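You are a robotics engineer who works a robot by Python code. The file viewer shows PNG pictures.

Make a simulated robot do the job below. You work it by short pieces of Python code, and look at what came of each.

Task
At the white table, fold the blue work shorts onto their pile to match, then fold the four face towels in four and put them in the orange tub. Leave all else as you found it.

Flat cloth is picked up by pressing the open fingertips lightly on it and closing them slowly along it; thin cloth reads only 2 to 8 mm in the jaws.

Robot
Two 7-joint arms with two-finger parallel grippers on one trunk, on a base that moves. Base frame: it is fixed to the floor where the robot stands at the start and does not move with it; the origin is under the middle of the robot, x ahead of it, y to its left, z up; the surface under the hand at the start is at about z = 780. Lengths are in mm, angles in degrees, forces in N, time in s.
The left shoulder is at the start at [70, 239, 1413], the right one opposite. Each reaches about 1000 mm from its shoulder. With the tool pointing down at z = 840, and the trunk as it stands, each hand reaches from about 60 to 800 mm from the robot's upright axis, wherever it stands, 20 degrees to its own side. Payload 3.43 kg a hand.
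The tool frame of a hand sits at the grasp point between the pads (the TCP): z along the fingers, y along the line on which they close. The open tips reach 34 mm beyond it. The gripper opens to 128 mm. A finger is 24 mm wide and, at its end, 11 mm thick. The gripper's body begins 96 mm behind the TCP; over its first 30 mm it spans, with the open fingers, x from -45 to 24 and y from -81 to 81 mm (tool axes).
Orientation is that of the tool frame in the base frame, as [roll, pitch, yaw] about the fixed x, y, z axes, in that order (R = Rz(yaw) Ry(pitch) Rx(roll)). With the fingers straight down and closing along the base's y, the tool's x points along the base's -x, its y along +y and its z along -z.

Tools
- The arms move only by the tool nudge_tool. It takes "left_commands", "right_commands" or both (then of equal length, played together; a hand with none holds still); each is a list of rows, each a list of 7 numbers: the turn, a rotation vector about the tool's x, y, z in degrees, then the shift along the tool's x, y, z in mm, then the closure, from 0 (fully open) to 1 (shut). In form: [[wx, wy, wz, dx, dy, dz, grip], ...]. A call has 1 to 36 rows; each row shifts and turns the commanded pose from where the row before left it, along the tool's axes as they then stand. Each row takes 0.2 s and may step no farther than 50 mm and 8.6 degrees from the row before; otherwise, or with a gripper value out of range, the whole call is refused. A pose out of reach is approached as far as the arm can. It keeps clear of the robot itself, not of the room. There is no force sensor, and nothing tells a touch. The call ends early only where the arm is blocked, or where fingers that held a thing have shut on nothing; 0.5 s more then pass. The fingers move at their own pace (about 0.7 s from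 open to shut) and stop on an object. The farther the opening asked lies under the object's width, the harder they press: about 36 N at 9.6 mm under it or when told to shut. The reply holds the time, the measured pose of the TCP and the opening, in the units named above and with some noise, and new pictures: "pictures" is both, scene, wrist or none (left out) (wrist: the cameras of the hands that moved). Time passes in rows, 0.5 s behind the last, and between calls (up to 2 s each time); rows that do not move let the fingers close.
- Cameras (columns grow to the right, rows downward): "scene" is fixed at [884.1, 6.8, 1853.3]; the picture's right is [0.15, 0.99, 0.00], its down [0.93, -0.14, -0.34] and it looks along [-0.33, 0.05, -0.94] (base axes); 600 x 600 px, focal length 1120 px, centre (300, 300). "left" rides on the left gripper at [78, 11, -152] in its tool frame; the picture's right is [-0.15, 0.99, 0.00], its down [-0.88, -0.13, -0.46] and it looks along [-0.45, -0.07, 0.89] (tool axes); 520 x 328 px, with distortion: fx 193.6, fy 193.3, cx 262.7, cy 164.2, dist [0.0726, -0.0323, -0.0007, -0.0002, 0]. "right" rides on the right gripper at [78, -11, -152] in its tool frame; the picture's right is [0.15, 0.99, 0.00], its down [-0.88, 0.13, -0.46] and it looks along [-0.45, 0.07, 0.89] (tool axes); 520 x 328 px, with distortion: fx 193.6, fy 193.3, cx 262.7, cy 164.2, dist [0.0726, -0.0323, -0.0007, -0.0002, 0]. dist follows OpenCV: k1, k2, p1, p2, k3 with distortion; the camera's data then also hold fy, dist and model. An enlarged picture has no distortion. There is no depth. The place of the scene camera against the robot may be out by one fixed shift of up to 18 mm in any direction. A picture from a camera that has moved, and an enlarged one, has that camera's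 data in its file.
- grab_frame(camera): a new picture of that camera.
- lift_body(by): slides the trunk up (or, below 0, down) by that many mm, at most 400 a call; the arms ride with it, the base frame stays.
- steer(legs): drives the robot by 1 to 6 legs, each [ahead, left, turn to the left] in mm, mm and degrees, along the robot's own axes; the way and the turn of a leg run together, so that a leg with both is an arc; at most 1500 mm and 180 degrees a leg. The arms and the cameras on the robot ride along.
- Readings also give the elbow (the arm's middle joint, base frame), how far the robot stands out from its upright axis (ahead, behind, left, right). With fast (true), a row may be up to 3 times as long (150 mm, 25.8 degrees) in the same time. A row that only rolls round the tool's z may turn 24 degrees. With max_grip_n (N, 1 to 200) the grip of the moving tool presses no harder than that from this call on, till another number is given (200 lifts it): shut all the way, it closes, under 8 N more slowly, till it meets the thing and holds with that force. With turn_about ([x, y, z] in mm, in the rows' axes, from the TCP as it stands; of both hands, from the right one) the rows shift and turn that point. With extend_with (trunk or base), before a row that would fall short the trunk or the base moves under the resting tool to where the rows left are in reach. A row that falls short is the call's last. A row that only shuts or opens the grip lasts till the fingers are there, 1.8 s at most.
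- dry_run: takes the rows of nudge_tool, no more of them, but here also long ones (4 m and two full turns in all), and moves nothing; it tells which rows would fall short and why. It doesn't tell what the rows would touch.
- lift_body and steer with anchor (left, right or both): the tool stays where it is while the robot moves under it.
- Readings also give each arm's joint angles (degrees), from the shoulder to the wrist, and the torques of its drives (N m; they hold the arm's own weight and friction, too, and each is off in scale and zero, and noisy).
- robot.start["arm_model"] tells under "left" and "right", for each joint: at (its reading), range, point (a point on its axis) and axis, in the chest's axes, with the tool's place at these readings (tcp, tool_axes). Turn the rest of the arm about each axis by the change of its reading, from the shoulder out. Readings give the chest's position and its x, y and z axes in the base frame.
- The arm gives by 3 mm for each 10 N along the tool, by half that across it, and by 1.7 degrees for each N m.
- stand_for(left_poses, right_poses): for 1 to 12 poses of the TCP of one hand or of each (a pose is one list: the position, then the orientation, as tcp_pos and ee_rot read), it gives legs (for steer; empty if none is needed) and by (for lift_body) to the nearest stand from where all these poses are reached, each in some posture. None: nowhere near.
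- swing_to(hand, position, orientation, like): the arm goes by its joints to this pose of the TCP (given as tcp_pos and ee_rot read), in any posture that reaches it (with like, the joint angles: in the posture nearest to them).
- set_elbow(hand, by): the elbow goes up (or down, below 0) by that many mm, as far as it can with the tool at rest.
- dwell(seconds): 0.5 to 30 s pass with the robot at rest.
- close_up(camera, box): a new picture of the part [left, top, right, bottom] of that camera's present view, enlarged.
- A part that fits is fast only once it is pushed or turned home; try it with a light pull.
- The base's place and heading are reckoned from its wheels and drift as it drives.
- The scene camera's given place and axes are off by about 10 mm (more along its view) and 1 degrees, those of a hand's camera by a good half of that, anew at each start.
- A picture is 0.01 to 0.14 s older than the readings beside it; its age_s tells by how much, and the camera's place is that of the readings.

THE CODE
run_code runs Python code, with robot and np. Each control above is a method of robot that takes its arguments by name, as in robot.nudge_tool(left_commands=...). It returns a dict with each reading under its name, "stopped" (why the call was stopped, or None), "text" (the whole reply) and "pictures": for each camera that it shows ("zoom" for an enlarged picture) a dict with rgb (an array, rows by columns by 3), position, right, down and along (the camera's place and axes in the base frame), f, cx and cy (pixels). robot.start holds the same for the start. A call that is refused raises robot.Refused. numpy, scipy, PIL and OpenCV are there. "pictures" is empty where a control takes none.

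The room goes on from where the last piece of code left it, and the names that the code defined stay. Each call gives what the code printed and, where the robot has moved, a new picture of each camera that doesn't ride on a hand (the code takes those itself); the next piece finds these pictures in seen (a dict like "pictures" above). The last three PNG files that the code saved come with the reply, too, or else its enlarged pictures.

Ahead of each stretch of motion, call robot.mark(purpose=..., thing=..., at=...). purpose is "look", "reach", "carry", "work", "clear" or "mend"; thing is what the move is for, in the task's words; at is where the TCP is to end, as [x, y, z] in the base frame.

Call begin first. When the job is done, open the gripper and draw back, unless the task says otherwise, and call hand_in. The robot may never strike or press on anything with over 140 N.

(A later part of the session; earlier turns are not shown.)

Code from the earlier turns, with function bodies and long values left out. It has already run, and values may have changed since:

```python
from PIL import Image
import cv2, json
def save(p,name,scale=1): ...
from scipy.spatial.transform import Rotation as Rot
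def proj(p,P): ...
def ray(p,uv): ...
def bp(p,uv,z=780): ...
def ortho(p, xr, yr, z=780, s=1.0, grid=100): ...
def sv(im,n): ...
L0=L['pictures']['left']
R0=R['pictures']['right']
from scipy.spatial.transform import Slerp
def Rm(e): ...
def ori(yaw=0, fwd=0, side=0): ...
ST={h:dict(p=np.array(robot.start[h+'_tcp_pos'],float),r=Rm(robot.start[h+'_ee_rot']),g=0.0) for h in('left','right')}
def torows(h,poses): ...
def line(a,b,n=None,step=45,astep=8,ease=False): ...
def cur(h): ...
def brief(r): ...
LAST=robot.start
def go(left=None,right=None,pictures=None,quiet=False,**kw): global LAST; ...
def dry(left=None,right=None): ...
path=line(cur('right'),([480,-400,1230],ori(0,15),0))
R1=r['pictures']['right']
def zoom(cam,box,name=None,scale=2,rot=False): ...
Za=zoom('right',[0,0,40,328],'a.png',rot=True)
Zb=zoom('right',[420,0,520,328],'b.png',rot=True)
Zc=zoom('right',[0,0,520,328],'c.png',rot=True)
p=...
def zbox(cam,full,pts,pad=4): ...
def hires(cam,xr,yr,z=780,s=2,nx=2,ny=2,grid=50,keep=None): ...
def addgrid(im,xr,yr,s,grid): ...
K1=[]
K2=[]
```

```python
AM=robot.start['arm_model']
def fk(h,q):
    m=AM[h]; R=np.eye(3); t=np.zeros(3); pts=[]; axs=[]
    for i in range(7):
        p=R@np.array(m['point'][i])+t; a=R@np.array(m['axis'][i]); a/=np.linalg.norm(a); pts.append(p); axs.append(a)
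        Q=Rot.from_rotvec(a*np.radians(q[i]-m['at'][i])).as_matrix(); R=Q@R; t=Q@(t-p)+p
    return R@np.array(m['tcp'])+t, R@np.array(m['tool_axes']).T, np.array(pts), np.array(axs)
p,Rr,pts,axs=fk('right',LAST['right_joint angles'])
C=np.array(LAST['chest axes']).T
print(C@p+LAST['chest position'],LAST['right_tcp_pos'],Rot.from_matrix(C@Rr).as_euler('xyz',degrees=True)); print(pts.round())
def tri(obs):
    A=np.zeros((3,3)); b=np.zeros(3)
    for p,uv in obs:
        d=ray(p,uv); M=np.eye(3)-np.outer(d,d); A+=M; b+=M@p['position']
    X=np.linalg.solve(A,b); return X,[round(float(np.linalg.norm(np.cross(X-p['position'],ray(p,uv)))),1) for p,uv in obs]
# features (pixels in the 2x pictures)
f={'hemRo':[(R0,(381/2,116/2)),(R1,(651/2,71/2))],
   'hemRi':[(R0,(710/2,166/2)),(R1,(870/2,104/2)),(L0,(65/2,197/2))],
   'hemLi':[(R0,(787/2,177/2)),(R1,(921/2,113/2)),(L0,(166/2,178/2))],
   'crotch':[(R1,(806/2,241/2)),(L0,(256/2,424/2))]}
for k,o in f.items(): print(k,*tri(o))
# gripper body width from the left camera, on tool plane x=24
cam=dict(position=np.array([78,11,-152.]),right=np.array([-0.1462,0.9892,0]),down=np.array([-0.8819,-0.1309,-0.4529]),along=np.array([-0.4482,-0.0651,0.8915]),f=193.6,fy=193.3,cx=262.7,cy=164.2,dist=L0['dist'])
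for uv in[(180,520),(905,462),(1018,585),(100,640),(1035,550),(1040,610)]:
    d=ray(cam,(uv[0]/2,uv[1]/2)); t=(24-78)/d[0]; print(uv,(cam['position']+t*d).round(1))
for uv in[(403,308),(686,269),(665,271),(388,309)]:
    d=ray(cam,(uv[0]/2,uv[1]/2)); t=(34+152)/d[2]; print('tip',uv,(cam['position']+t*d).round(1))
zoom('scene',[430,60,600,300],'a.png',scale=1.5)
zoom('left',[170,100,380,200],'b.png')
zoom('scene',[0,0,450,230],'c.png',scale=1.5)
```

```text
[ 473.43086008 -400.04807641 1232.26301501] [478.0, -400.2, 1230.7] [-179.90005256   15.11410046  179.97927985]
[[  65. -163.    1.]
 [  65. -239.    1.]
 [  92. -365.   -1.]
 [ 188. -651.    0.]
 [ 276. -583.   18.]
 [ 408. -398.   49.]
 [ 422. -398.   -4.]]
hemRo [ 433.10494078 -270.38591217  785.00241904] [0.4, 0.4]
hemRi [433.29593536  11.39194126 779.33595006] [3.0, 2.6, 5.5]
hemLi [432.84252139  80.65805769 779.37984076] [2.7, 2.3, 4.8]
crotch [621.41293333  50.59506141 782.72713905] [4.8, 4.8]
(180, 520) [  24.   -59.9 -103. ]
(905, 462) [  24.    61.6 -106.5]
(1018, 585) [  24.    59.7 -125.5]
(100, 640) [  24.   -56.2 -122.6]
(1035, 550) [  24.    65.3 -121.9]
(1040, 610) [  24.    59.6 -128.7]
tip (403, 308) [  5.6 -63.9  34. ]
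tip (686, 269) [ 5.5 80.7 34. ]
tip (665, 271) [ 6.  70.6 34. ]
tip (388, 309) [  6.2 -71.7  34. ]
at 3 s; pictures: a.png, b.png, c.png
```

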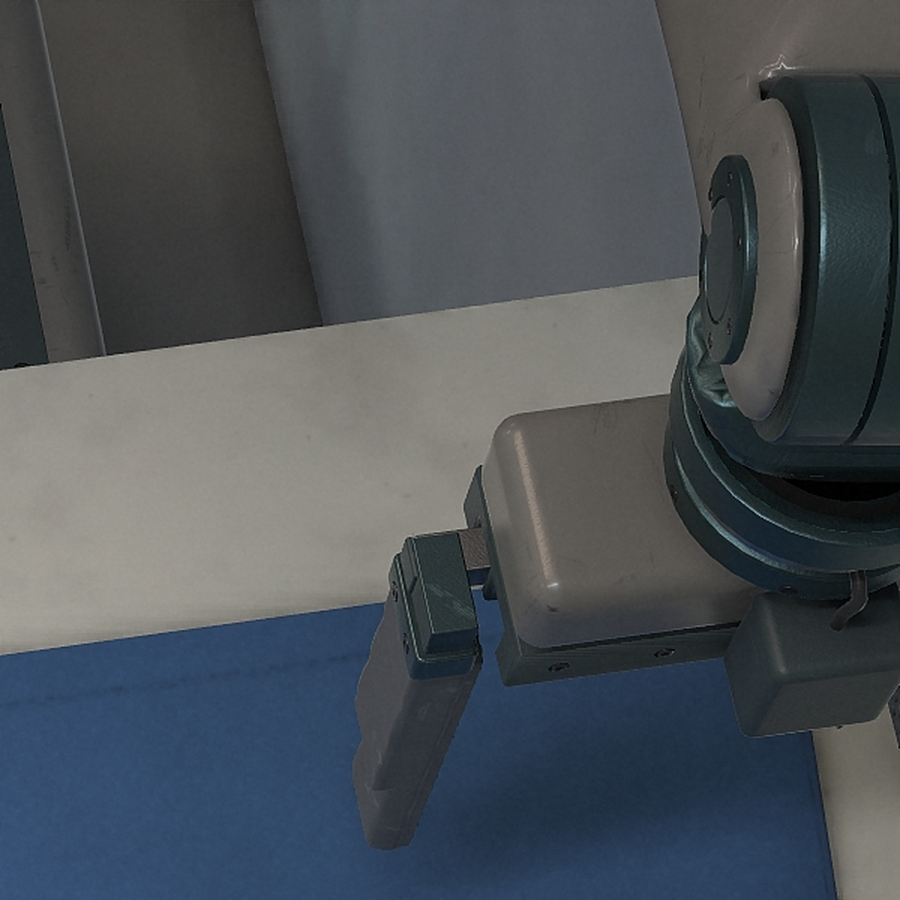

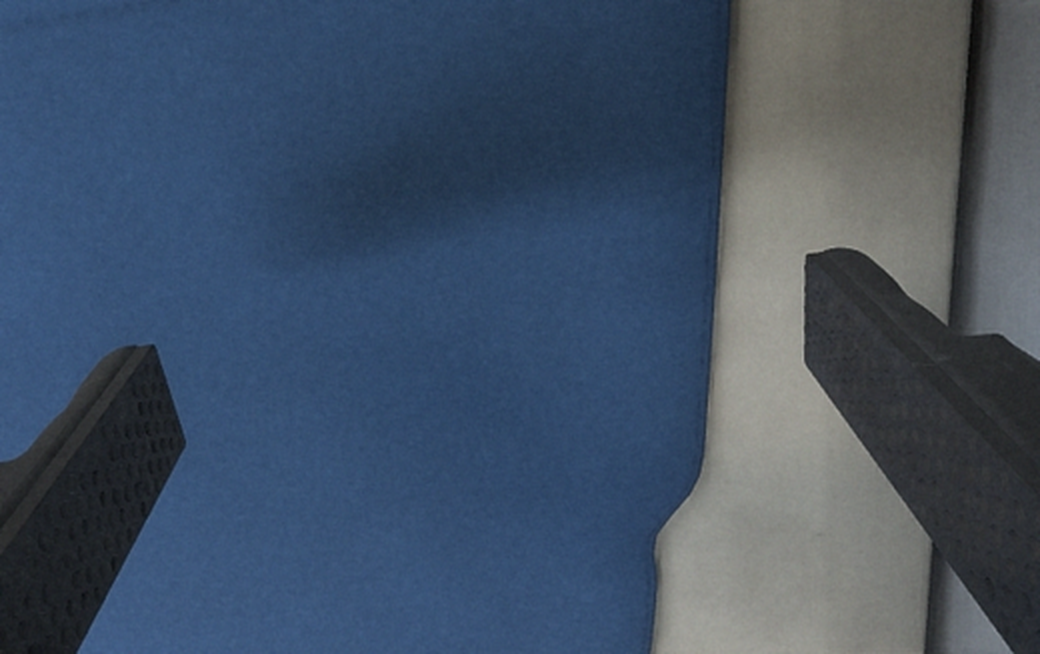

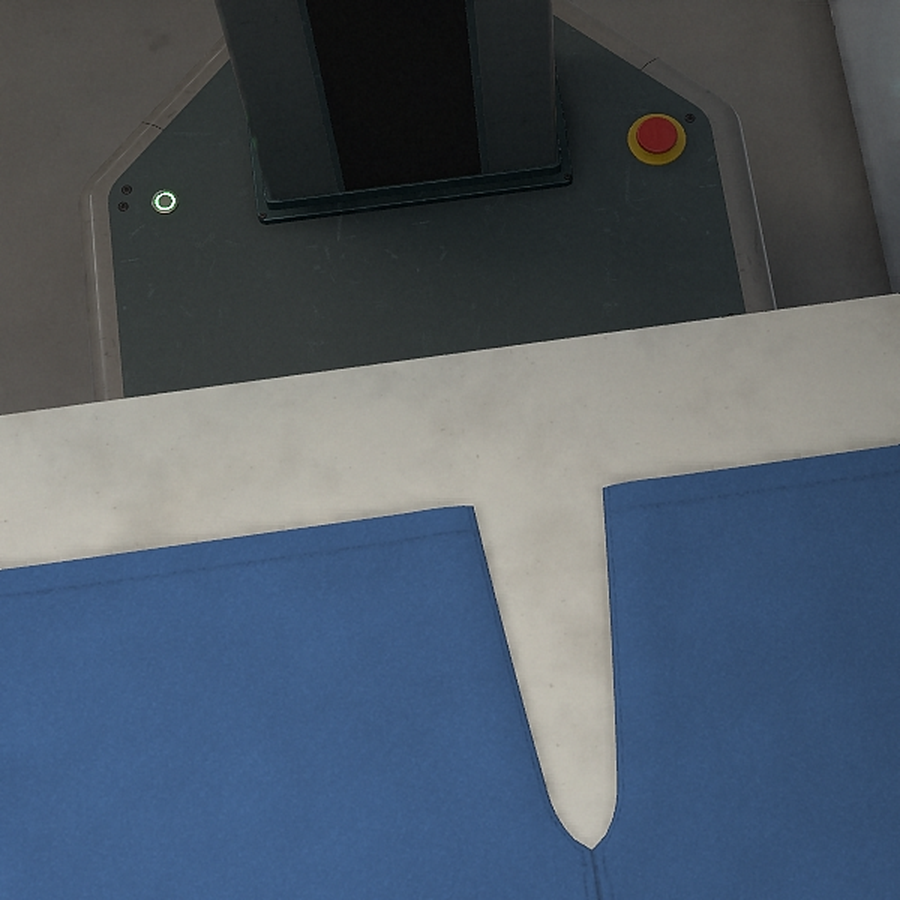

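```python
def arc(p0,p1,r0,r1,H,n,g=1.0,pw=0.8):
    p0=np.array(p0,float); p1=np.array(p1,float); sl=Slerp([0,1],Rot.concatenate([r0,r1])); out=[]
    for i in range(1,n+1):
        t=i/n; t=0.5*t+0.5*t*t*(3-2*t); a=np.pi*t; u=0.5*(0.5-0.5*np.cos(a))+0.5*t
        p=p0+(p1-p0)*u; p[2]+=H*np.sin(a)
        out.append((p,sl(u),g))
    return out
def emu(poses,base,dz=0):
    # where world poses lie for the present stand if the robot stood at base=(x,y,heading), trunk moved by dz
    b0=LAST['robot x, y, heading']; Q=Rot.from_euler('z',b0[2]-base[2],degrees=True)
    return [(Q.apply(np.array(p,float)-[base[0],base[1],dz])+[b0[0],b0[1],0],Q*r,g) for p,r,g in poses]
def foldtest(base,dz,lean):
    nl=[([452,335,880],ori(),.6),([452,335,813],ori(),.6)]+arc([452,335,813],[452,-240,825],ori(),ori(),190,16)
    fr=[([885,228,880],ori(0,lean),.6),([885,228,813],ori(0,lean),.6)]+arc([885,228,813],[885,-125,825],ori(0,lean),ori(0,lean),120,16)
    print(base,dz,lean,end=': '); return dry(emu(nl,base,dz),emu(fr,base,dz))
for base,dz,lean in[((100,-50,20),-170,20),((120,-50,25),-150,12),((130,-80,30),-130,10),((10,0,25),-200,30),((60,-50,35),-150,20)]:
    try: foldtest(base,dz,lean)
    except Exception as e: print(e)
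print(robot.stand_for(left_poses=[[452,335,813,180,0,180],[452,-240,825,180,0,180]],right_poses=[[885,228,813,180,0,180],[885,-125,825,180,0,180]])['text'])
print(robot.stand_for(left_poses=[[1000,0,813,180,0,180]],right_poses=[[1000,-200,813,180,0,180]])['text'])
```

```text
(100, -50, 20) -170 20: left hand would fall short: row 16, 17, 18 (row 16: the arm would meet the robot's body; short by 15.0 mm and 0.0 degrees; no clear posture reaches the last pose from here; it does with the base -71.0 mm ahead and -71.0 to the left; it does with the tool turned by [-14.0, 5.0, 0.0] degrees about the base axes; with extend_with the robot looks for a place from which the rows are in reach)
(120, -50, 25) -150 12: left hand would fall short: row 15, 16, 17, 18 (row 15: the arm would meet the robot's body; short by 27.0 mm and 0.0 degrees; no clear posture reaches the last pose from here; it does with the base -71.0 mm ahead and -71.0 to the left; it does with the tool turned by [-27.0, 13.0, 0.0] degrees about the base axes; with extend_with the robot looks for a place from which the rows are in reach)
(130, -80, 30) -130 10: left hand would fall short: row 15, 16, 17, 18 (row 15: the arm would meet the robot's body; short by 27.0 mm and 0.0 degrees; no clear posture reaches the last pose from here; it does with the base -71.0 mm ahead and -71.0 to the left; it does with the tool turned by [-26.0, 15.0, 0.0] degrees about the base axes; with extend_with the robot looks for a place from which the rows are in reach)
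(10, 0, 25) -200 30: left hand would fall short: row 14, 15, 16, 17, 18 (row 14: joint 2 at its end (1 is at the shoulder); short by 50.0 mm and 0.0 degrees; no clear posture reaches the last pose from here; it does with the base -141.0 mm ahead and -141.0 to the left; with extend_with the robot looks for a place from which the rows are in reach)
(60, -50, 35) -150 20: left hand would fall short: row 13, 14, 15, 16, 17, 18 (row 13: the arm would meet the robot's body; short by 12.0 mm and 0.0 degrees; no clear posture reaches the last pose from here; it does with the base -141.0 mm ahead and -141.0 to the left; with extend_with the robot looks for a place from which the rows are in reach)
legs: None
by: None
legs: [[375.0, -75.0, 0.0]]
by: -200.0
at 3 s; pictures: scene
```

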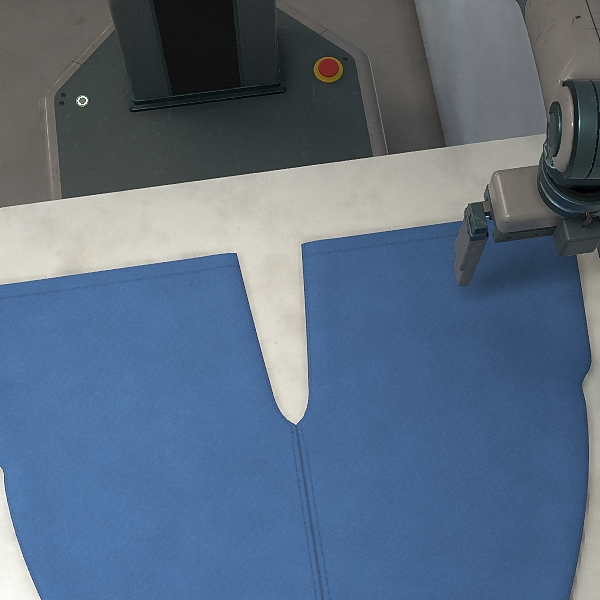

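```python
import time
t0=time.time()
for base,dz,lean in[((150,-100,10),-170,20),((150,-120,20),-200,20),((110,-120,20),-230,30),((180,-100,5),-200,20),((120,-80,10),-220,28),((200,-130,15),-200,15)]:
    try: foldtest(base,dz,lean)
    except Exception as e: print(e)
print(time.time()-t0)
```

```text
(150, -100, 10) -170 20: left hand would fall short: row 6, 7, 8, 9, 10, 11, 12, 13, 14 (row 6: joint 4 at its end (1 is at the shoulder); short by 13.0 mm and 0.0 degrees; another posture of the arm reaches the last pose; with extend_with the robot looks for a place from which the rows are in reach)
right hand would fall short: row 1, 2, 3, 4, 5 (row 1: joint 2 at its end (1 is at the shoulder); short by 29.0 mm and 0.0 degrees; another posture of the arm reaches the last pose; with extend_with the robot looks for a place from which the rows are in reach)
(150, -120, 20) -200 20: every row is in reach
(110, -120, 20) -230 30: every row is in reach
(180, -100, 5) -200 20: left hand would fall short: row 4, 5, 6, 7, 8, 9, 10, 11, 12, 13, 14, 15, 16, 17, 18 (row 4: joint 4 at its end (1 is at the shoulder); short by 17.0 mm and 0.0 degrees; another posture of the arm reaches the last pose; with extend_with the robot looks for a place from which the rows are in reach)
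right hand would fall short: row 1, 2, 3, 4, 5 (row 1: joint 2 at its end (1 is at the shoulder); short by 42.0 mm and 0.0 degrees; another posture of the arm reaches the last pose; with extend_with the robot looks for a place from which the rows are in reach)
(120, -80, 10) -220 28: left hand would fall short: row 7, 8 (row 7: joint 4 at its end (1 is at the shoulder); short by 9.0 mm and 0.0 degrees; another posture of the arm reaches the last pose; with extend_with the robot looks for a place from which the rows are in reach)
right hand would fall short: row 1, 2, 3 (row 1: joint 2 at its end (1 is at the shoulder); short by 7.0 mm and 0.0 degrees; another posture of the arm reaches the last pose; with extend_with the robot looks for a place from which the rows are in reach)
(200, -130, 15) -200 15: left hand would fall short: row 5, 6, 7, 8, 9, 10, 11, 12, 13, 14, 15, 16, 17, 18 (row 5: joint 4 at its end (1 is at the shoulder); short by 6.0 mm and 0.0 degrees; the last pose is in reach with the trunk moved by -350.0 mm; with extend_with the robot looks for a place from which the rows are in reach)
right hand would fall short: row 2, 3 (row 2: joint 2 at its end (1 is at the shoulder); short by 56.0 mm and 0.0 degrees; another posture of the arm reaches the last pose; with extend_with the robot looks for a place from which the rows are in reach)
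7.9349000453948975
at 3 s; pictures: scene
```

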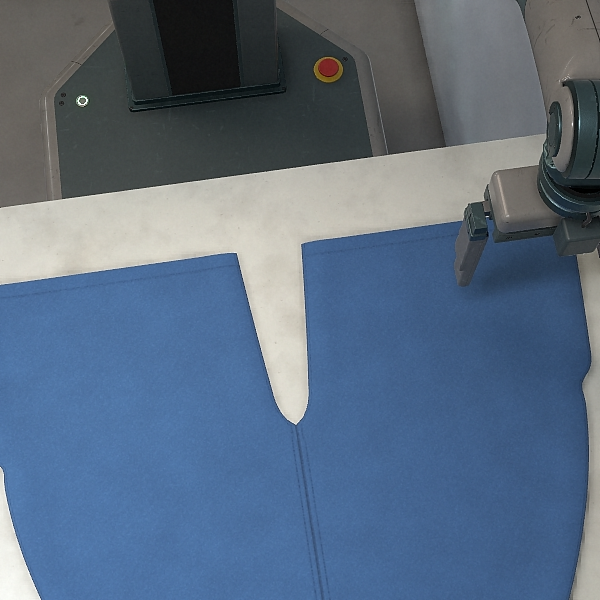

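```python
def tochest(p,r,base,cz):
    Q=Rot.from_euler('z',-base[2],degrees=True)
    return Q.apply(np.array(p,float)-[base[0],base[1],cz])-[8,0,0],(Q*r).as_matrix()
def toworld(P,base,cz):
    return Rot.from_euler('z',base[2],degrees=True).apply(np.array(P)+[3,0,0])+[base[0],base[1],cz]
def jac(h,q):
    p,R,pts,axs=fk(h,q); J=np.vstack([np.cross(axs,p-pts).T,axs.T*300]); return p,R,pts,J
def ik(h,q,pt,Rt,it=40):
    q=np.array(q,float); lo,hi=np.array(AM[h]['range']).T
    for k in range(it):
        p,R,pts,J=jac(h,q); e=np.r_[pt-p,Rot.from_matrix(Rt@R.T).as_rotvec()*300]
        if np.linalg.norm(e)<0.3: break
        if np.linalg.norm(e)>60: e*=60/np.linalg.norm(e)
        free=np.ones(7)
        for _ in range(3):
            Jf=J*free; dq=np.degrees(Jf.T@np.linalg.solve(Jf@Jf.T+25*np.eye(6),e))
            bad=((q+dq>hi)|(q+dq<lo))&(free>0)
            if not bad.any(): break
            free[bad]=0
        q=np.clip(q+dq,lo,hi)
    p,R,pts,J=jac(h,q); return q,np.linalg.norm(np.r_[pt-p,Rot.from_matrix(Rt@R.T).as_rotvec()*300]),pts
def family(h,q0,p,r,base,cz):
    pt,Rt=tochest(p,r,base,cz); q,e,pts=ik(h,q0,pt,Rt,100)
    if e>2: return None
    out=[(q,pts[3])]; lo,hi=np.array(AM[h]['range']).T
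    for sg in(1,-1):
        qq=q.copy(); prev=None; o=[]
        for k in range(60):
            J=jac(h,qq)[3]; n=np.linalg.svd(J)[2][-1]
            if prev is None: n=n*sg*np.sign(n[2])
            elif n@prev<0: n=-n
            prev=n; qn=qq+n*8
            if (qn>hi).any() or (qn<lo).any(): break
            qq,e,pts=ik(h,qn,pt,Rt,8); o.append((qq,pts[3]))
        out=out+o if sg==1 else o[::-1]+out
    return [(q.round(),toworld(E,base,cz).round()) for q,E in out]
for base,dz in[((150,-120,20),-200),((150,-120,20),-100),((110,-120,20),-230),((100,-50,20),-100),((100,-50,25),-50),((60,-120,35),-150),((150,-170,35),-150)]:
    F=family('left',LAST['left_joint angles'],[452,335,813],ori(),base,1413+dz)
    print(base,dz)
    for q,E in F[::max(1,len(F)//6)]+[F[-1]]: print('   ',E,q)
```

```text
(150, -120, 20) -200
    [ 272.  532. 1260.] [ 105.   53. -142.  127.   72.  -53.   55.]
    [ 238.  545. 1209.] [  93.   59. -125.  127.   71.  -63.   51.]
    [ 213.  548. 1165.] [  80.   63. -108.  127.   70.  -72.   48.]
    [ 194.  544. 1124.] [ 66.  64. -90. 127.  68. -79.  45.]
    [ 178.  535. 1083.] [ 52.  63. -73. 127.  66. -86.  42.]
    [ 165.  519. 1038.] [ 38.  60. -55. 127.  64. -94.  38.]
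    [155. 491. 984.] [  27.   54.  -39.  127.   60. -104.   33.]
    [153. 447. 926.] [  19.   45.  -24.  127.   54. -115.   26.]
    [153. 447. 926.] [  19.   45.  -24.  127.   54. -115.   26.]
(150, -120, 20) -100
    [ 319.  515. 1304.] [  93.   47. -145.  117.   61.  -44.   62.]
    [ 259.  533. 1246.] [  79.   55. -124.  117.   61.  -57.   53.]
    [ 214.  532. 1192.] [  62.   59. -100.  117.   60.  -68.   46.]
    [ 179.  519. 1140.] [ 44.  59. -77. 117.  57. -77.  39.]
    [ 149.  490. 1082.] [ 27.  55. -54. 117.  53. -88.  32.]
    [ 127.  437. 1015.] [  14.   45.  -32.  117.   46. -100.   22.]
    [125. 358. 951.] [   6.   32.  -15.  117.   35. -111.    8.]
    [128. 336. 937.] [   5.   28.  -11.  117.   32. -114.    4.]
(110, -120, 20) -230
    [ 261.  515. 1265.] [ 110.   48. -143.  123.   81.  -51.   51.]
    [ 228.  535. 1210.] [ 100.   55. -127.  123.   78.  -63.   49.]
    [ 205.  542. 1160.] [  87.   59. -110.  123.   76.  -72.   46.]
    [ 188.  541. 1113.] [ 73.  60. -92. 123.  74. -81.  44.]
    [ 175.  533. 1067.] [ 60.  59. -75. 123.  71. -89.  42.]
    [ 166.  518. 1017.] [ 47.  56. -58. 123.  68. -97.  38.]
    [161. 490. 962.] [  35.   50.  -41.  123.   64. -107.   34.]
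    [161. 463. 923.] [  29.   45.  -31.  123.   59. -115.   30.]
(100, -50, 20) -100
    [ 349.  535. 1302.] [  92.   34. -143.  115.   64.  -44.   72.]
    [ 289.  567. 1235.] [  79.   44. -122.  115.   63.  -59.   62.]
    [ 239.  571. 1169.] [  63.   48. -100.  115.   60.  -72.   54.]
    [ 198.  555. 1104.] [ 46.  48. -77. 115.  55. -84.  46.]
    [ 164.  517. 1037.] [ 30.  43. -55. 115.  49. -96.  37.]
    [140. 453. 972.] [  18.   33.  -35.  115.   40. -107.   25.]
    [135. 390. 932.] [  12.   24.  -23.  115.   30. -115.   13.]
(100, -50, 25) -50
    [ 355.  506. 1324.] [  88.   24. -146.  106.   65.  -38.   71.]
    [ 260.  551. 1227.] [  70.   38. -115.  106.   61.  -61.   55.]
    [ 185.  532. 1127.] [ 46.  40. -81. 106.  53. -80.  42.]
    [ 134.  458. 1031.] [ 25.  32. -49. 106.  40. -97.  25.]
    [121. 335. 962.] [  11.   15.  -23.  106.   20. -110.    2.]
    [155. 198. 945.] [   7.   -5.   -1.  106.   -5. -114.  -25.]
    [215.  98. 975.] [  10.  -22.   17.  106.  -25. -108.  -48.]
(60, -120, 35) -150
    [ 268.  428. 1319.] [ 101.   14. -147.   97.   99.  -36.   37.]
    [ 230.  463. 1272.] [  94.   22. -133.   97.   89.  -49.   38.]
    [ 195.  483. 1216.] [  85.   28. -118.   97.   81.  -61.   37.]
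    [ 167.  486. 1157.] [  75.   31. -101.   97.   74.  -73.   34.]
    [ 145.  475. 1098.] [ 64.  32. -85.  97.  67. -84.  30.]
    [ 131.  450. 1041.] [ 53.  30. -69.  97.  59. -94.  25.]
    [125. 411. 989.] [  44.   25.  -54.   97.   50. -104.   18.]
    [127. 362. 945.] [  36.   19.  -40.   97.   38. -112.    9.]
    [130. 344. 933.] [  34.   16.  -36.   97.   34. -115.    5.]
(150, -170, 35) -150
    [ 269.  442. 1314.] [ 101.   29. -147.  107.   85.  -38.   40.]
    [ 223.  466. 1263.] [  93.   37. -132.  107.   79.  -52.   38.]
    [ 186.  475. 1208.] [  83.   43. -115.  107.   75.  -63.   35.]
    [ 158.  471. 1154.] [ 71.  45. -98. 107.  70. -74.  31.]
    [ 138.  457. 1100.] [ 59.  45. -81. 107.  65. -84.  27.]
    [ 125.  432. 1046.] [ 47.  43. -64. 107.  60. -93.  22.]
    [120. 395. 993.] [  37.   37.  -49.  107.   52. -103.   15.]
    [127. 347. 944.] [  29.   30.  -34.  107.   43. -112.    7.]
    [131. 329. 930.] [  27.   27.  -30.  107.   40. -115.    3.]
at 3 s; pictures: none, as the robot has not moved
```

```python
def sim(h,q,start,poses,base,cz,sub=4):
    out=[]; a=start
    for b in poses:
        for (p,r,g) in line(a,b,n=sub):
            pt,Rt=tochest(p,r,base,cz); q,e,pts=ik(h,q,pt,Rt,12)
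        out.append((q.copy(),e,toworld(pts,base,cz))); a=b
    return out
st=(np.array(robot.start['right_tcp_pos']),Rm(robot.start['right_ee_rot']),0)
o=sim('right',robot.start['right_joint angles'],st,path,(2.3,3.6,0),1413)
print(o[-1][0].round(1),o[-1][2][3].round(),LAST['right_joint angles'],LAST['right_elbow'])
for base,dz in[((100,-100,30),-100),((120,-120,35),-100),((100,-120,40),-100),((130,-150,40),-100),((130,-100,35),-50),((150,-100,30),-50)]:
    F=family('left',LAST['left_joint angles'],[452,335,813],ori(),base,1413+dz)
    print(base,dz)
    for q,E in F[-1:-14:-4]: print('   L',E,q)
    for lean in(0,10,20):
        pt,Rt=tochest([885,228,813],ori(0,lean),base,1413+dz); q,e,pts=ik('right',robot.start['right_joint angles'],pt,Rt,200); print('   R',lean,round(e),q.round())
```

```text
[  87.7   78.3  -79.3  131.5  -96.6   87.7 -127.1] [ 189. -649. 1415.] [86.0, 77.6, -76.6, 131.9, -96.6, 88.9, -126.1] [193.0, -651.0, 1412.0]
(100, -100, 30) -100
   L [130. 321. 934.] [  20.   17.  -25.  105.   25. -115.    0.]
   L [123. 401. 982.] [  28.   28.  -42.  105.   40. -106.   16.]
   L [ 136.  463. 1046.] [ 40.  36. -62. 105.  52. -94.  27.]
   L [ 163.  502. 1116.] [ 55.  40. -83. 105.  60. -81.  36.]
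   R 0 50 [  69.    1.  -81.   22. -107.   68. -128.]
   R 10 38 [  56.   -3.  -32.   34. -163.   77. -129.]
   R 20 5 [  67.   -7.  -77.   13. -128.   59. -122.]
(120, -120, 35) -100
   L [132. 294. 934.] [  21.   14.  -25.  103.   24. -115.   -4.]
   L [119. 373. 980.] [  29.   26.  -42.  103.   39. -106.   11.]
   L [ 126.  437. 1043.] [ 41.  34. -62. 103.  51. -94.  22.]
   L [ 150.  479. 1114.] [ 56.  37. -84. 103.  60. -82.  31.]
   R 0 38 [  58.   -1.  -21.   30. -163.   82. -133.]
   R 10 7 [  67.   -2.  -71.   15. -124.   66. -126.]
   R 20 0 [  67.    4.  -88.   32. -123.   64. -107.]
(100, -120, 40) -100
   L [133. 275. 942.] [  26.    8.  -28.   95.   20. -114.   -8.]
   L [117. 352. 981.] [  33.   18.  -45.   95.   37. -106.    7.]
   L [ 121.  416. 1041.] [ 45.  25. -65.  95.  51. -95.  19.]
   L [ 141.  459. 1113.] [ 59.  29. -86.  95.  62. -82.  28.]
   R 0 32 [  58.    4.  -17.   29. -164.   82. -135.]
   R 10 2 [  69.    0.  -84.    6. -106.   63. -131.]
   R 20 0 [  67.   12.  -88.   37. -122.   64. -106.]
(130, -150, 40) -100
   L [137. 258. 939.] [  24.   11.  -25.   97.   21. -114.  -11.]
   L [117. 334. 981.] [  31.   22.  -42.   97.   38. -106.    4.]
   L [ 117.  398. 1041.] [ 43.  30. -62.  97.  51. -95.  16.]
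   L [ 134.  441. 1112.] [ 57.  34. -83.  97.  61. -82.  24.]
   R 0 29 [  58.    1.  -19.   28. -164.   82. -132.]
   R 10 1 [  69.   -2.  -83.    8. -109.   64. -126.]
   R 20 0 [  67.    9.  -88.   37. -123.   65. -103.]
(130, -100, 35) -50
   L [235.  78. 981.] [  13.  -22.   14.  100.  -25. -107.  -52.]
   L [180. 149. 955.] [  11.   -9.   -1.  100.   -9. -112.  -35.]
   L [139. 231. 955.] [  13.    5.  -16.  100.    9. -112.  -17.]
   L [117. 317. 980.] [  19.   17.  -32.  100.   25. -107.   -0.]
   R 0 37 [  54.   -1.  -21.   30. -164.   78. -134.]
   R 10 7 [  63.   -1.  -69.   16. -127.   63. -125.]
   R 20 0 [  63.    5.  -89.   32. -125.   60. -106.]
(150, -100, 30) -50
   L [258.  62. 976.] [  11.  -22.   22.  107.  -26. -107.  -57.]
   L [195. 131. 947.] [   7.   -9.    7.  107.  -10. -113.  -40.]
   L [149. 214. 944.] [   7.    5.   -7.  107.    6. -114.  -21.]
   L [121. 304. 967.] [  11.   19.  -22.  107.   23. -109.   -3.]
   R 0 36 [  66.   -1.  -90.   22. -101.   64. -124.]
   R 10 12 [  64.   -7.  -84.   14. -114.   61. -123.]
   R 20 0 [  63.   -4.  -89.   25. -125.   59. -109.]
at 3 s; pictures: none, as the robot has not moved
```

```python
def leg_to(b0,b1):
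    th=np.radians(b1[2]-b0[2]); d=Rot.from_euler('z',-b0[2],degrees=True).apply([b1[0]-b0[0],b1[1]-b0[1],0])[:2]
    V=np.eye(2) if abs(th)<1e-6 else np.array([[np.sin(th),-(1-np.cos(th))],[1-np.cos(th),np.sin(th)]])/th
    a=np.linalg.solve(V,d); return [float(a[0]),float(a[1]),float(b1[2]-b0[2])]
def leg_at(b0,leg,t):
    th=np.radians(leg[2])*t
    V=np.eye(2) if abs(th)<1e-6 else np.array([[np.sin(th),-(1-np.cos(th))],[1-np.cos(th),np.sin(th)]])/th
    d=Rot.from_euler('z',b0[2],degrees=True).apply([*(V@np.array(leg[:2])*t),0]); return (b0[0]+d[0],b0[1]+d[1],b0[2]+leg[2]*t)
def ride(pose,b0,b1,dz=0):
    Q=Rot.from_euler('z',b1[2]-b0[2],degrees=True)
    return (Q.apply(np.array(pose[0])-[b0[0],b0[1],0])+[b1[0],b1[1],dz],Q*pose[1],pose[2])
def show(tag,o,every=3):
    for i,(q,e,P) in enumerate(o):
        if i%every==0 or i==len(o)-1: print(tag,i,'e',round(e),'q',q.round().astype(int),'elb',P[3].round().astype(int))
b0=LAST['robot x, y, heading']; A=(130,-130,38); leg=leg_to(b0,A); print(leg)
qL=np.array(LAST['left_joint angles']); qR=np.array(LAST['right_joint angles'])
for t in np.linspace(0,1,21):
    b=leg_at(b0,leg,t); pt,Rt=tochest(*cur('left')[:2],b,1413); qL,e,pts=ik('left',qL,pt,Rt)
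    if round(t*20)%5==0: print(np.round(b),round(e),qL.round(),toworld(pts[3],b,1413).round())
for cz in np.linspace(1413,1313,6):
    pt,Rt=tochest(*cur('left')[:2],A,cz); qL,e,pts=ik('left',qL,pt,Rt)
print(round(e),qL.round(),toworld(pts[3],A,cz).round())
pl=line(cur('left'),([452,333,850],ori(),.6))+[([452,333,813],ori(),.6)]
pl+=line(pl[-1],([452,160,1000],ori(),1))
o=sim('left',qL,cur('left'),pl,A,1313); show('L',o,1); qL=o[-1][0]
sR=ride(cur('right'),b0,A,-100); print(sR[0])
pr=line(sR,([890,222,860],ori(0,15),.6))+[([890,222,814],ori(0,15),.6)]
pr+=line(pr[-1],([890,140,920],ori(0,15),1))
o=sim('right',qR,sR,pr,A,1313); show('R',o,2); qR=o[-1][0]
B=(130,-310,38)
sL=ride(pl[-1],A,B); sR=ride(pr[-1],A,B)
show('L2',sim('left',qL,sL,line(sL,([452,-215,830],ori(),1)),B,1313),2)
show('R2',sim('right',qR,sR,line(sR,([890,-105,830],ori(0,15),1)),B,1313),2)
```

```text
[78.68095854207759, -171.0134494226587, 38.0]
[2. 4. 0.] 0 [  13.   13.   -6.  104.   16. -115.   10.] [ 197.  338. 1014.]
[ 25. -37.  10.] 0 [  17.   12.  -12.  100.   16. -114.    6.] [ 193.  314. 1021.]
[ 55. -74.  19.] 0 [  20.    9.  -18.   96.   16. -113.    1.] [ 190.  289. 1027.]
[  90. -105.   28.] 0 [  23.    7.  -23.   93.   16. -112.   -3.] [ 190.  264. 1033.]
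[ 130. -130.   38.] 0 [  25.    4.  -29.   91.   16. -111.   -7.] [ 191.  239. 1038.]
0 [  40.   16.  -46.  100.   43. -115.   16.] [ 204.  354. 1009.]
L 0 e 0 q [  37   21  -45  103   43 -112   14] elb [ 165  366 1001]
L 1 e 0 q [  33   25  -44  105   43 -110   12] elb [125 376 996]
L 2 e 0 q [  32   25  -46  101   41 -105   10] elb [118 368 987]
L 3 e 0 q [  32   23  -46  107   41 -110   15] elb [129 362 986]
L 4 e 0 q [  34   22  -48  112   44 -115   21] elb [145 364 992]
L 5 e 0 q [  41   23  -55  116   51 -115   32] elb [ 167  387 1021]
L 6 e 0 q [  47   23  -61  119   58 -114   41] elb [ 194  401 1050]
L 7 e 0 q [  53   21  -66  122   64 -114   50] elb [ 225  407 1079]
L 8 e 0 q [  59   18  -69  124   70 -114   58] elb [ 258  406 1108]
[ 754.91370844 -153.93965339 1130.        ]
R 0 e 0 q [  83   73  -79  128 -101   87 -121] elb [ 701 -494 1302]
R 2 e 0 q [  80   62  -82  120 -109   86 -112] elb [ 734 -421 1277]
R 4 e 0 q [  76   51  -84  108 -114   84 -105] elb [ 750 -346 1249]
R 6 e 0 q [  74   40  -85   93 -117   82 -101] elb [ 750 -268 1221]
R 8 e 0 q [  72   28  -86   74 -119   78 -101] elb [ 733 -183 1194]
R 10 e 0 q [  70   12  -85   44 -119   72 -106] elb [ 684  -76 1173]
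R 12 e 0 q [  69   17  -85   51 -120   72 -103] elb [ 698 -109 1166]
R 14 e 0 q [  73   29  -85   70 -118   80  -98] elb [ 735 -185 1201]
L2 0 e 0 q [  56   15  -72  124   65 -113   60] elb [ 267  203 1087]
L2 2 e 0 q [  51    9  -80  120   57 -111   64] elb [ 280  155 1049]
L2 4 e 0 q [  46    3  -86  114   49 -107   65] elb [ 288  102 1016]
L2 5 e 0 q [  43    0  -89  110   45 -105   66] elb [ 290   74 1003]
R2 0 e 0 q [  70   31  -85   72 -120   77  -97] elb [ 735 -383 1186]
R2 2 e 0 q [  65   34  -86   73 -122   72  -97] elb [ 730 -416 1159]
at 3 s; pictures: none, as the robot has not moved
```

```python
def trial(A,dz,lean,ll=0,verbose=False):
    leg=leg_to(b0,A); qL=np.array(LAST['left_joint angles']); qR=np.array(LAST['right_joint angles'])
    for t in np.linspace(0,1,21):
        b=leg_at(b0,leg,t); pt,Rt=tochest(*cur('left')[:2],b,1413); qL,e,pts=ik('left',qL,pt,Rt)
    cz=1413+dz; s=cur('left'); s=(s[0]+[0,0,dz],s[1],0)
    pl=line(s,([452,333,840],ori(),.6))+[([452,333,813],ori(),.6)]
    pl+=line(pl[-1],([452,190,970],ori(0,ll),1))
    o=sim('left',qL,s,pl,A,cz); qL=o[-1][0]
    sR=ride(cur('right'),b0,A,dz)
    pr=line(sR,([890,222,860],ori(0,lean),.6))+[([890,222,814],ori(0,lean),.6)]; k=len(pr)-1
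    pr+=line(pr[-1],([890,140,920],ori(0,lean),1))
    o2=sim('right',qR,sR,pr,A,cz)
    print(A,dz,lean,ll,'L elbow y',[int(x[2][3][1]) for x in o],'R',o2[k][0].round(),round(o2[k][1]))
for a in[((130,-130,38),-50,15,0),((130,-130,38),-50,15,15),((150,-170,45),-50,15,0),((150,-170,45),-50,15,12),((150,-150,40),-50,12,12),((160,-170,45),0,18,0),((150,-150,42),0,18,0),((130,-150,45),-50,15,0)]: trial(*a)
```

```text
(130, -130, 38) -50 15 0 L elbow y [251, 262, 257, 247, 312, 349, 365, 380] R [  64.   -3.  -83.    8. -116.   57. -123.] 3
(130, -130, 38) -50 15 15 L elbow y [251, 262, 257, 245, 246, 279, 297, 321] R [  64.   -3.  -83.    8. -116.   57. -123.] 3
(150, -170, 45) -50 15 0 L elbow y [220, 231, 226, 216, 247, 292, 322, 341] R [  63.   10.  -84.   29. -119.   62. -108.] 0
(150, -170, 45) -50 15 12 L elbow y [220, 231, 226, 214, 202, 242, 271, 294] R [  63.   10.  -84.   29. -119.   62. -108.] 0
(150, -150, 40) -50 12 12 L elbow y [239, 249, 244, 232, 235, 273, 301, 325] R [  65.   -3.  -82.    7. -113.   59. -124.] 2
(160, -170, 45) 0 18 0 L elbow y [214, 218, 222, 218, 207, 197, 232, 268, 302] R [  60.    1.  -83.   11. -121.   53. -113.] 1
(150, -150, 42) 0 18 0 L elbow y [229, 233, 237, 233, 222, 212, 248, 297, 328] R [  60.    1.  -84.   15. -123.   54. -113.] 5
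(130, -150, 45) -50 15 0 L elbow y [230, 241, 236, 226, 259, 303, 331, 349] R [  63.   13.  -84.   30. -119.   62. -110.] 0
at 3 s; pictures: none, as the robot has not moved
```

```python
def sync(r,hands=('left','right')):
    global LAST; LAST=r
    for h in hands: ST[h]['p']=np.array(r[h+'_tcp_pos'],float); ST[h]['r']=Rm(r[h+'_ee_rot'])
def drive(b1,anchor=None,via=()):
    b=LAST['robot x, y, heading']; legs=[]
    for t in list(via)+[b1]: legs.append(leg_to(b,t)); b=t
    r=robot.steer(legs=legs,**({'anchor':anchor} if anchor else {})); sync(r); brief(r)
    if r['stopped']: print(r['text'])
    return r
def trunk(by,anchor=None):
    r=robot.lift_body(by=by,**({'anchor':anchor} if anchor else {})); sync(r); brief(r); return r
robot.mark(purpose='reach',thing='blue work shorts',at=[452,333,813])
r=drive((135,-155,45),anchor='left'); print(r['text']); print({k:v for k,v in r['pictures']['scene'].items() if k!='rgb'})
```

```text
t 10.1 stopped None
  left [525.5, 284.4, 891.3] [179.9, -0.3, 179.3] w 128.0 err [0. 0. 0.] 0.0 q [29.8, -0.2, -31.7, 82.5, 15.6, -108.0, -11.5] elb [200.0, 213.0, 1056.0]
  right [754.2, -115.7, 1231.2] [-179.9, 15.0, -136.0] w 128.0 err [0. 0. 0.] 0.0 q [86.2, 77.5, -76.5, 132.1, -96.6, 89.1, -125.9] elb [724.0, -493.0, 1413.0]
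  base [130.5, -156.8, 44.0] chest [137.5, -158.2, 1413.0]
time: 10.1
left_tcp_pos: [525.5, 284.4, 891.3]
left_ee_rot: [179.9, -0.3, 179.3]
left_width: 128.0
left_joint angles: [29.8, -0.2, -31.7, 82.5, 15.6, -108.0, -11.5]
left_joint torques: [21.53, -5.16, 4.58, 9.1, -0.17, 0.38, -0.03]
left_elbow: [200.0, 213.0, 1056.0]
right_tcp_pos: [754.2, -115.7, 1231.2]
right_ee_rot: [-179.9, 15.0, -136.0]
right_width: 128.0
right_joint angles: [86.2, 77.5, -76.5, 132.1, -96.6, 89.1, -125.9]
right_joint torques: [13.25, 0.52, 8.73, 0.18, -0.17, -0.15, -0.13]
right_elbow: [724.0, -493.0, 1413.0]
trunk travel left (down, up): [-894.0, 46.0]
robot x, y, heading: [130.5, -156.8, 44.0]
stands out: [660.0, 300.0, 310.0, 730.0]
chest position: [137.5, -158.2, 1413.0]
chest axes: [[0.7195, 0.6944, -0.0033], [-0.6944, 0.7196, 0.0017], [0.0035, 0.0011, 1.0]]
{'position': array([ 884.1,    6.8, 1853.3]), 'right': array([0.1477, 0.989 , 0.    ]), 'down': array([ 0.9313, -0.1391, -0.3366]), 'along': array([-0.3329,  0.0497, -0.9416]), 'f': 1119.6, 'cx': 300.0, 'cy': 300.0, 'age_s': 0.058}
at 10 s; pictures: scene
```

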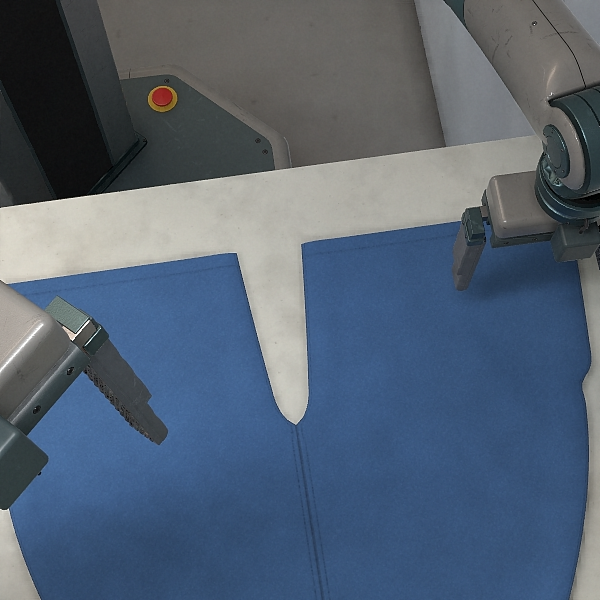

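```python
R2=robot.grab_frame(camera='right')['pictures']['right']; L2=robot.grab_frame(camera='left')['pictures']['left']
save(R2,'a.png',2)
KR2=[];KL2=[]
sv(hires('right',(600,1060),(-300,450),z=782,s=1.5,nx=1,ny=3,keep=KR2),'b.png')
sv(hires('left',(380,760),(-50,480),z=782,s=2,nx=1,ny=2,keep=KL2),'c.png')
```

```text
at 10 s; pictures: a.png, b.png, c.png
```

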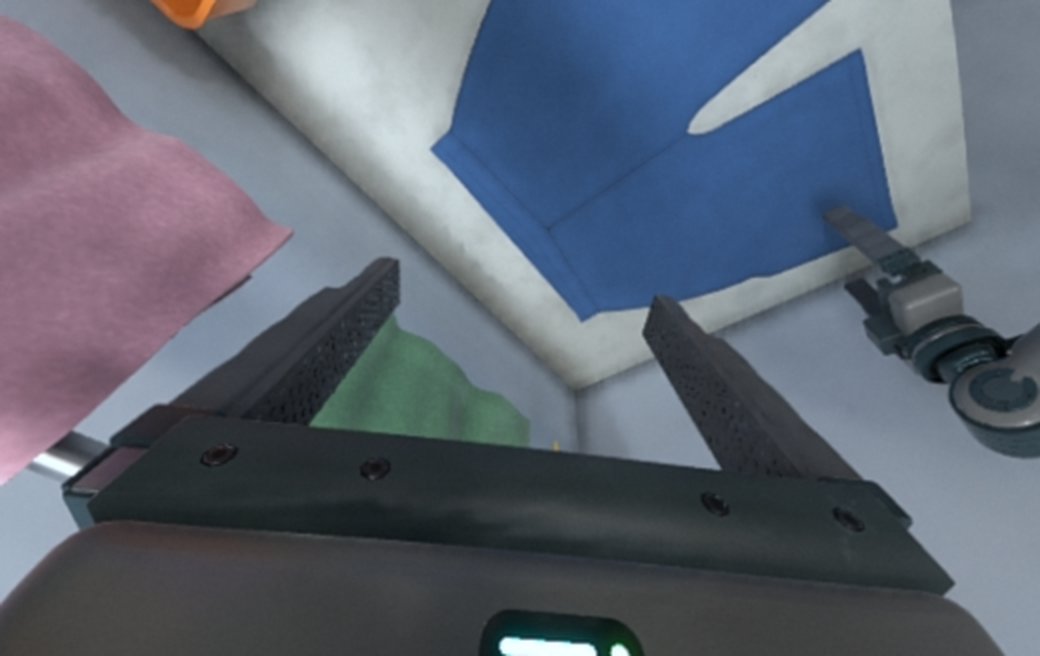

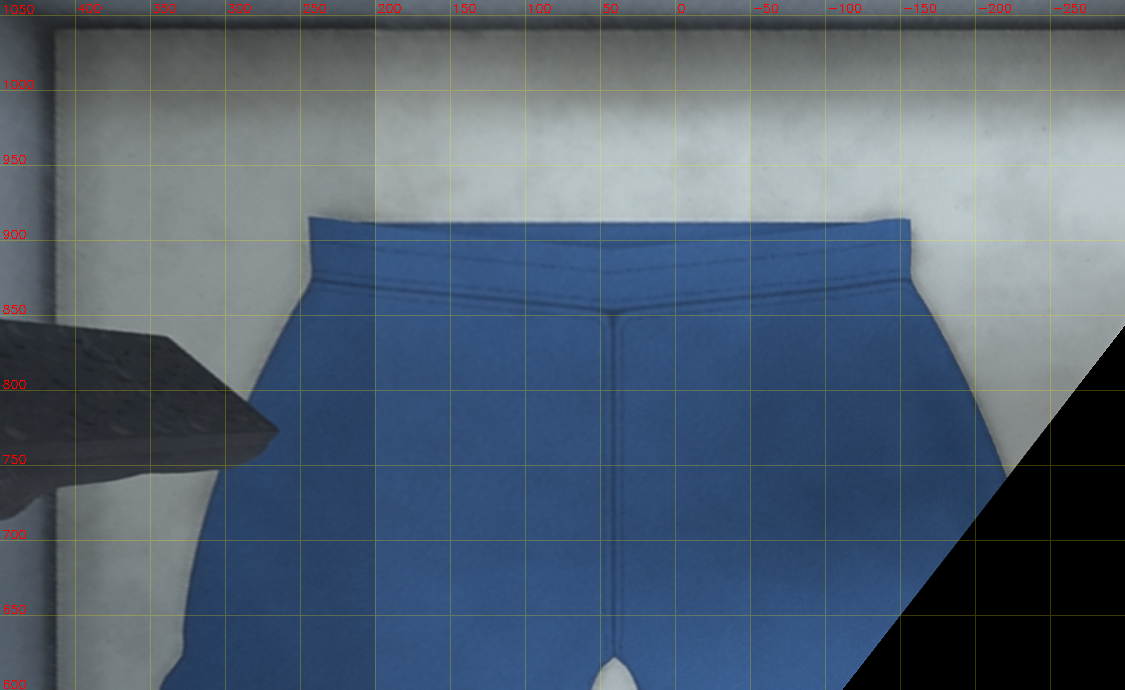

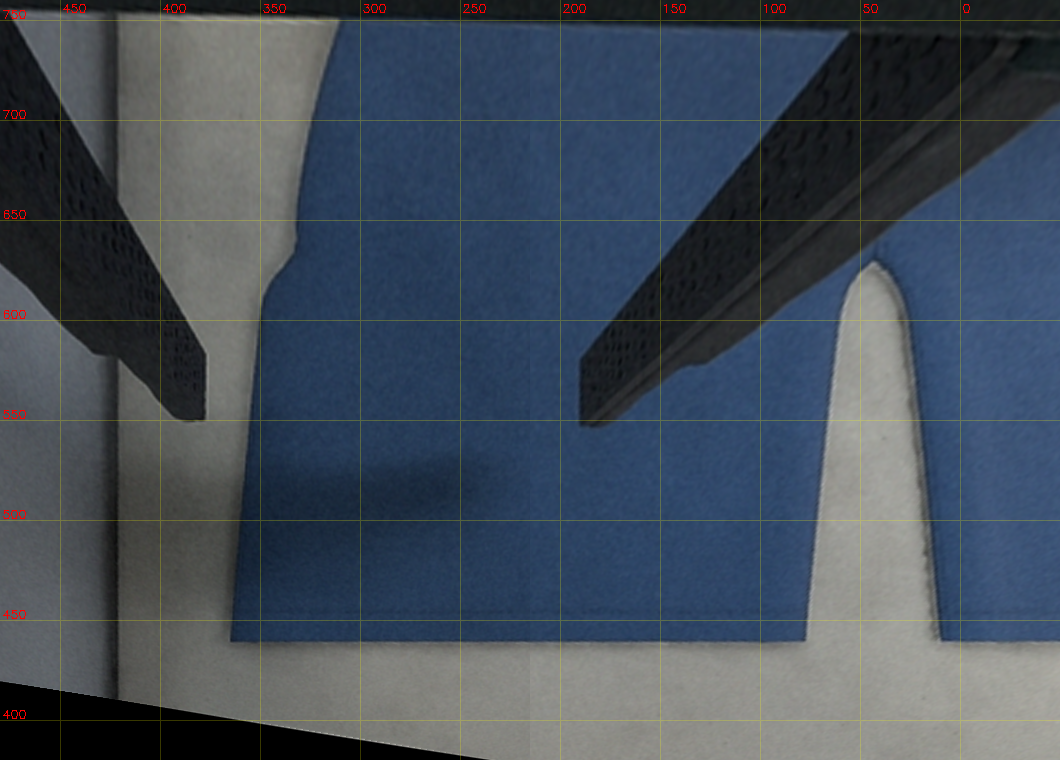

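```python
Zr1=zoom('right',[0,0,170,260],'a.png',rot=True)
Zr2=zoom('right',[130,130,320,240],'b.png',rot=True)
Zl=zoom('left',[0,0,520,328],'c.png',rot=True)
print(R2['position'],R2['along'])
for n,uv in dict(pinkcorner=(293,232),pinkcorner2=(252,277),rail=(60,458),green=(528,422),green2=(392,318),yellow=(556,442)).items():
    d=ray(R2,(uv[0]/2,uv[1]/2)); print(n,[ (R2['position']+d*(x-R2['position'][0])/d[0]).round() for x in(880,930,980)])
for n,uv in dict(y1=(925,545),y2=(1000,552)).items():
    d=ray(R1,(uv[0]/2,uv[1]/2)); print(n,[ (R1['position']+d*(x-R1['position'][0])/d[0]).round() for x in(880,930,980)])
```

```text
[ 678.1 -203.8 1358.3] [ 0.433   0.5104 -0.743 ]
pinkcorner [array([ 880., -203., 1132.]), array([ 930., -202., 1076.]), array([ 980., -202., 1020.])]
pinkcorner2 [array([ 880., -201., 1182.]), array([ 930., -201., 1138.]), array([ 980., -200., 1094.])]
rail [array([ 880., -205., 1293.]), array([ 930., -205., 1277.]), array([ 980., -205., 1260.])]
green [array([ 880.,   46., 1138.]), array([ 930.,  108., 1083.]), array([ 980.,  170., 1029.])]
green2 [array([ 880., -121., 1140.]), array([ 930., -100., 1086.]), array([ 980.,  -79., 1031.])]
yellow [array([ 880.,   94., 1135.]), array([ 930.,  167., 1080.]), array([ 980.,  241., 1025.])]
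y1 [array([ 880.,  217., 1121.]), array([ 930.,  277., 1098.]), array([ 980.,  338., 1075.])]
y2 [array([ 880.,  338., 1123.]), array([ 930.,  411., 1101.]), array([ 980.,  483., 1078.])]
at 10 s; pictures: a.png, b.png, c.png
```

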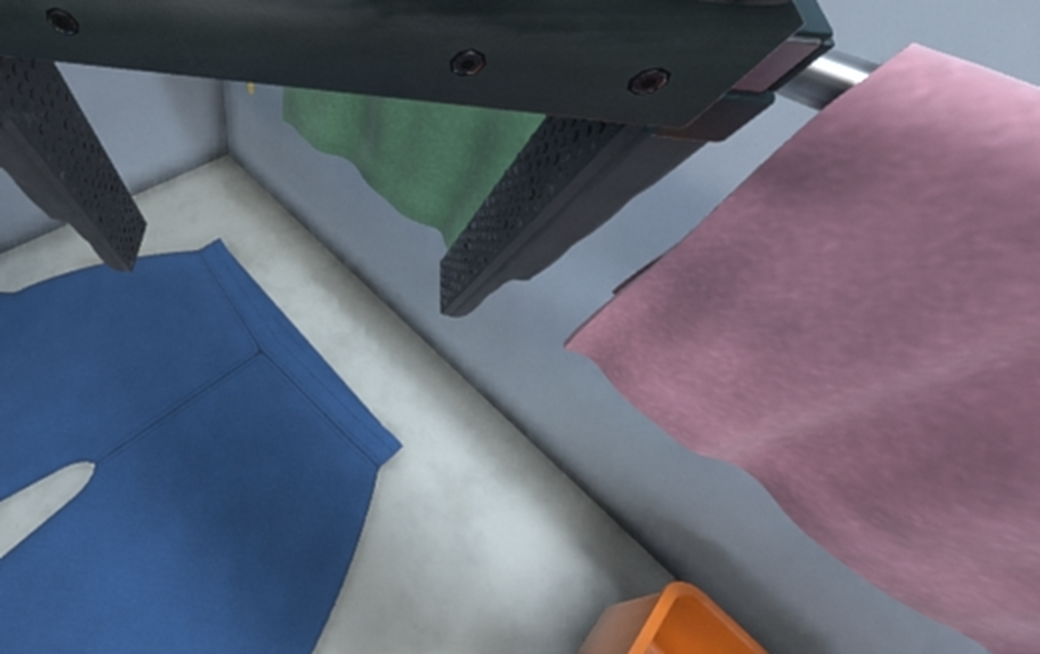

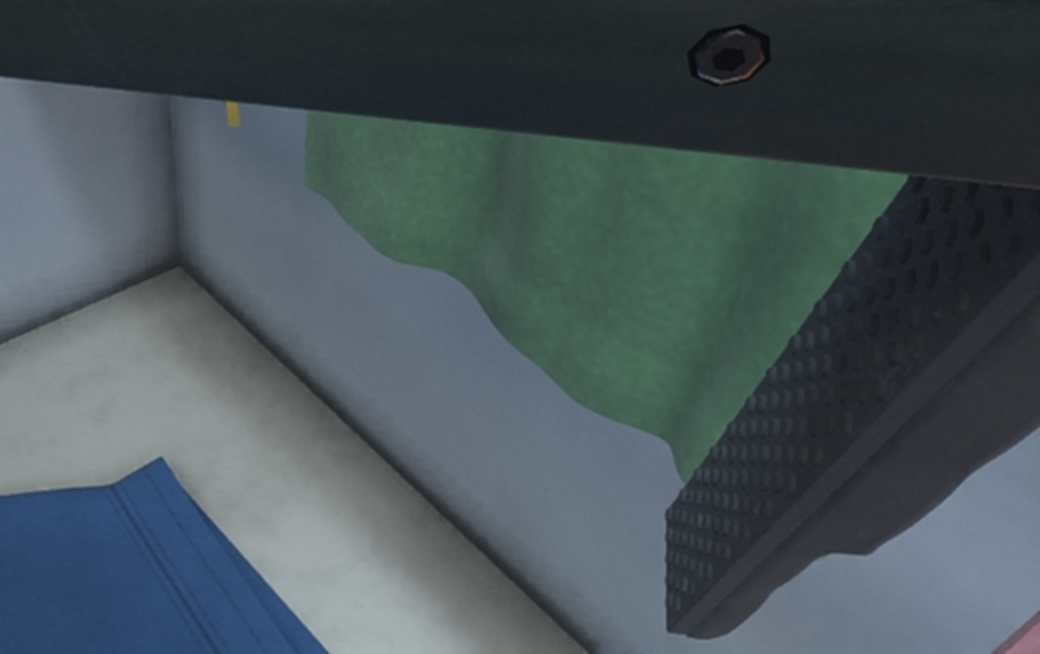

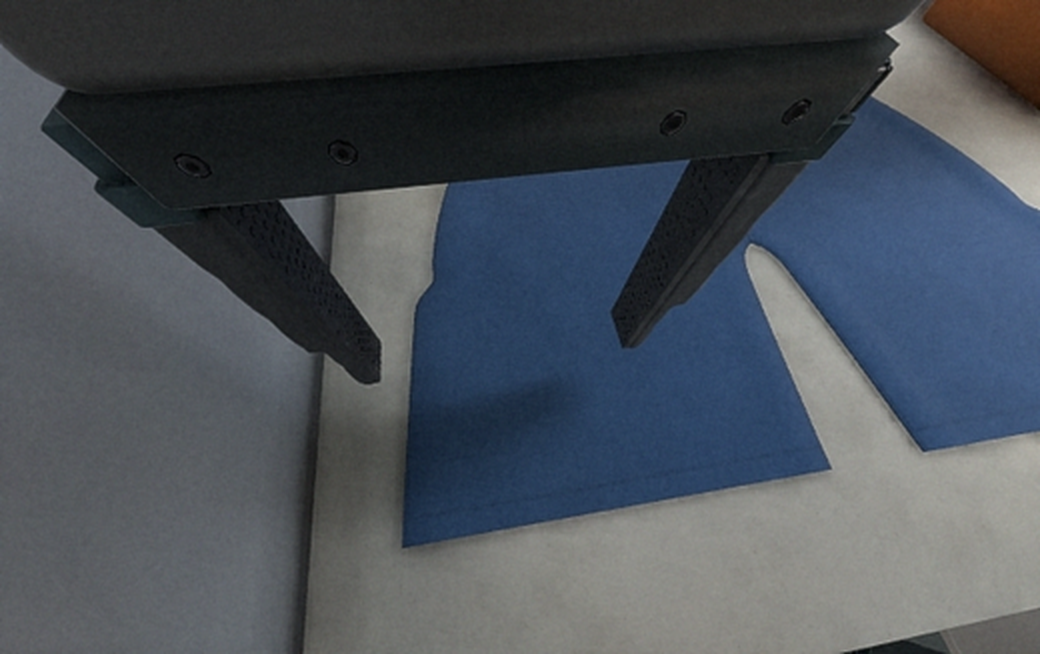

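```python
FL=zoom('left',[180,120,360,190],'a.png',scale=2); FR=zoom('right',[175,115,355,185],'b.png',scale=2)
print({k:v for k,v in FL.items() if k!='rgb'}); print({k:v for k,v in FR.items() if k!='rgb'})
NOW=robot.dry_run(left_commands=[[0,0,0,0,0,0,0]])
POSE2={h:(np.array(LAST[h+'_tcp_pos']),Rm(LAST[h+'_ee_rot'])) for h in('left','right')}
```

```text
{'position': array([ 449.4,  296.3, 1043.2]), 'right': array([0.1587, 0.9873, 0.0024]), 'down': array([ 0.8818, -0.1429,  0.4495]), 'along': array([ 0.4441, -0.0692, -0.8933]), 'f': 567.3, 'cx': 239.3, 'cy': 190.4, 'age_s': 0.027}
{'position': array([ 678.1, -203.8, 1358.3]), 'right': array([-0.7884,  0.614 , -0.0377]), 'down': array([0.4369, 0.6021, 0.6682]), 'along': array([ 0.433 ,  0.5104, -0.743 ]), 'f': 566.9, 'cx': 253.3, 'cy': 204.9, 'age_s': 0.023}
at 10 s; pictures: scene, a.png, b.png
```

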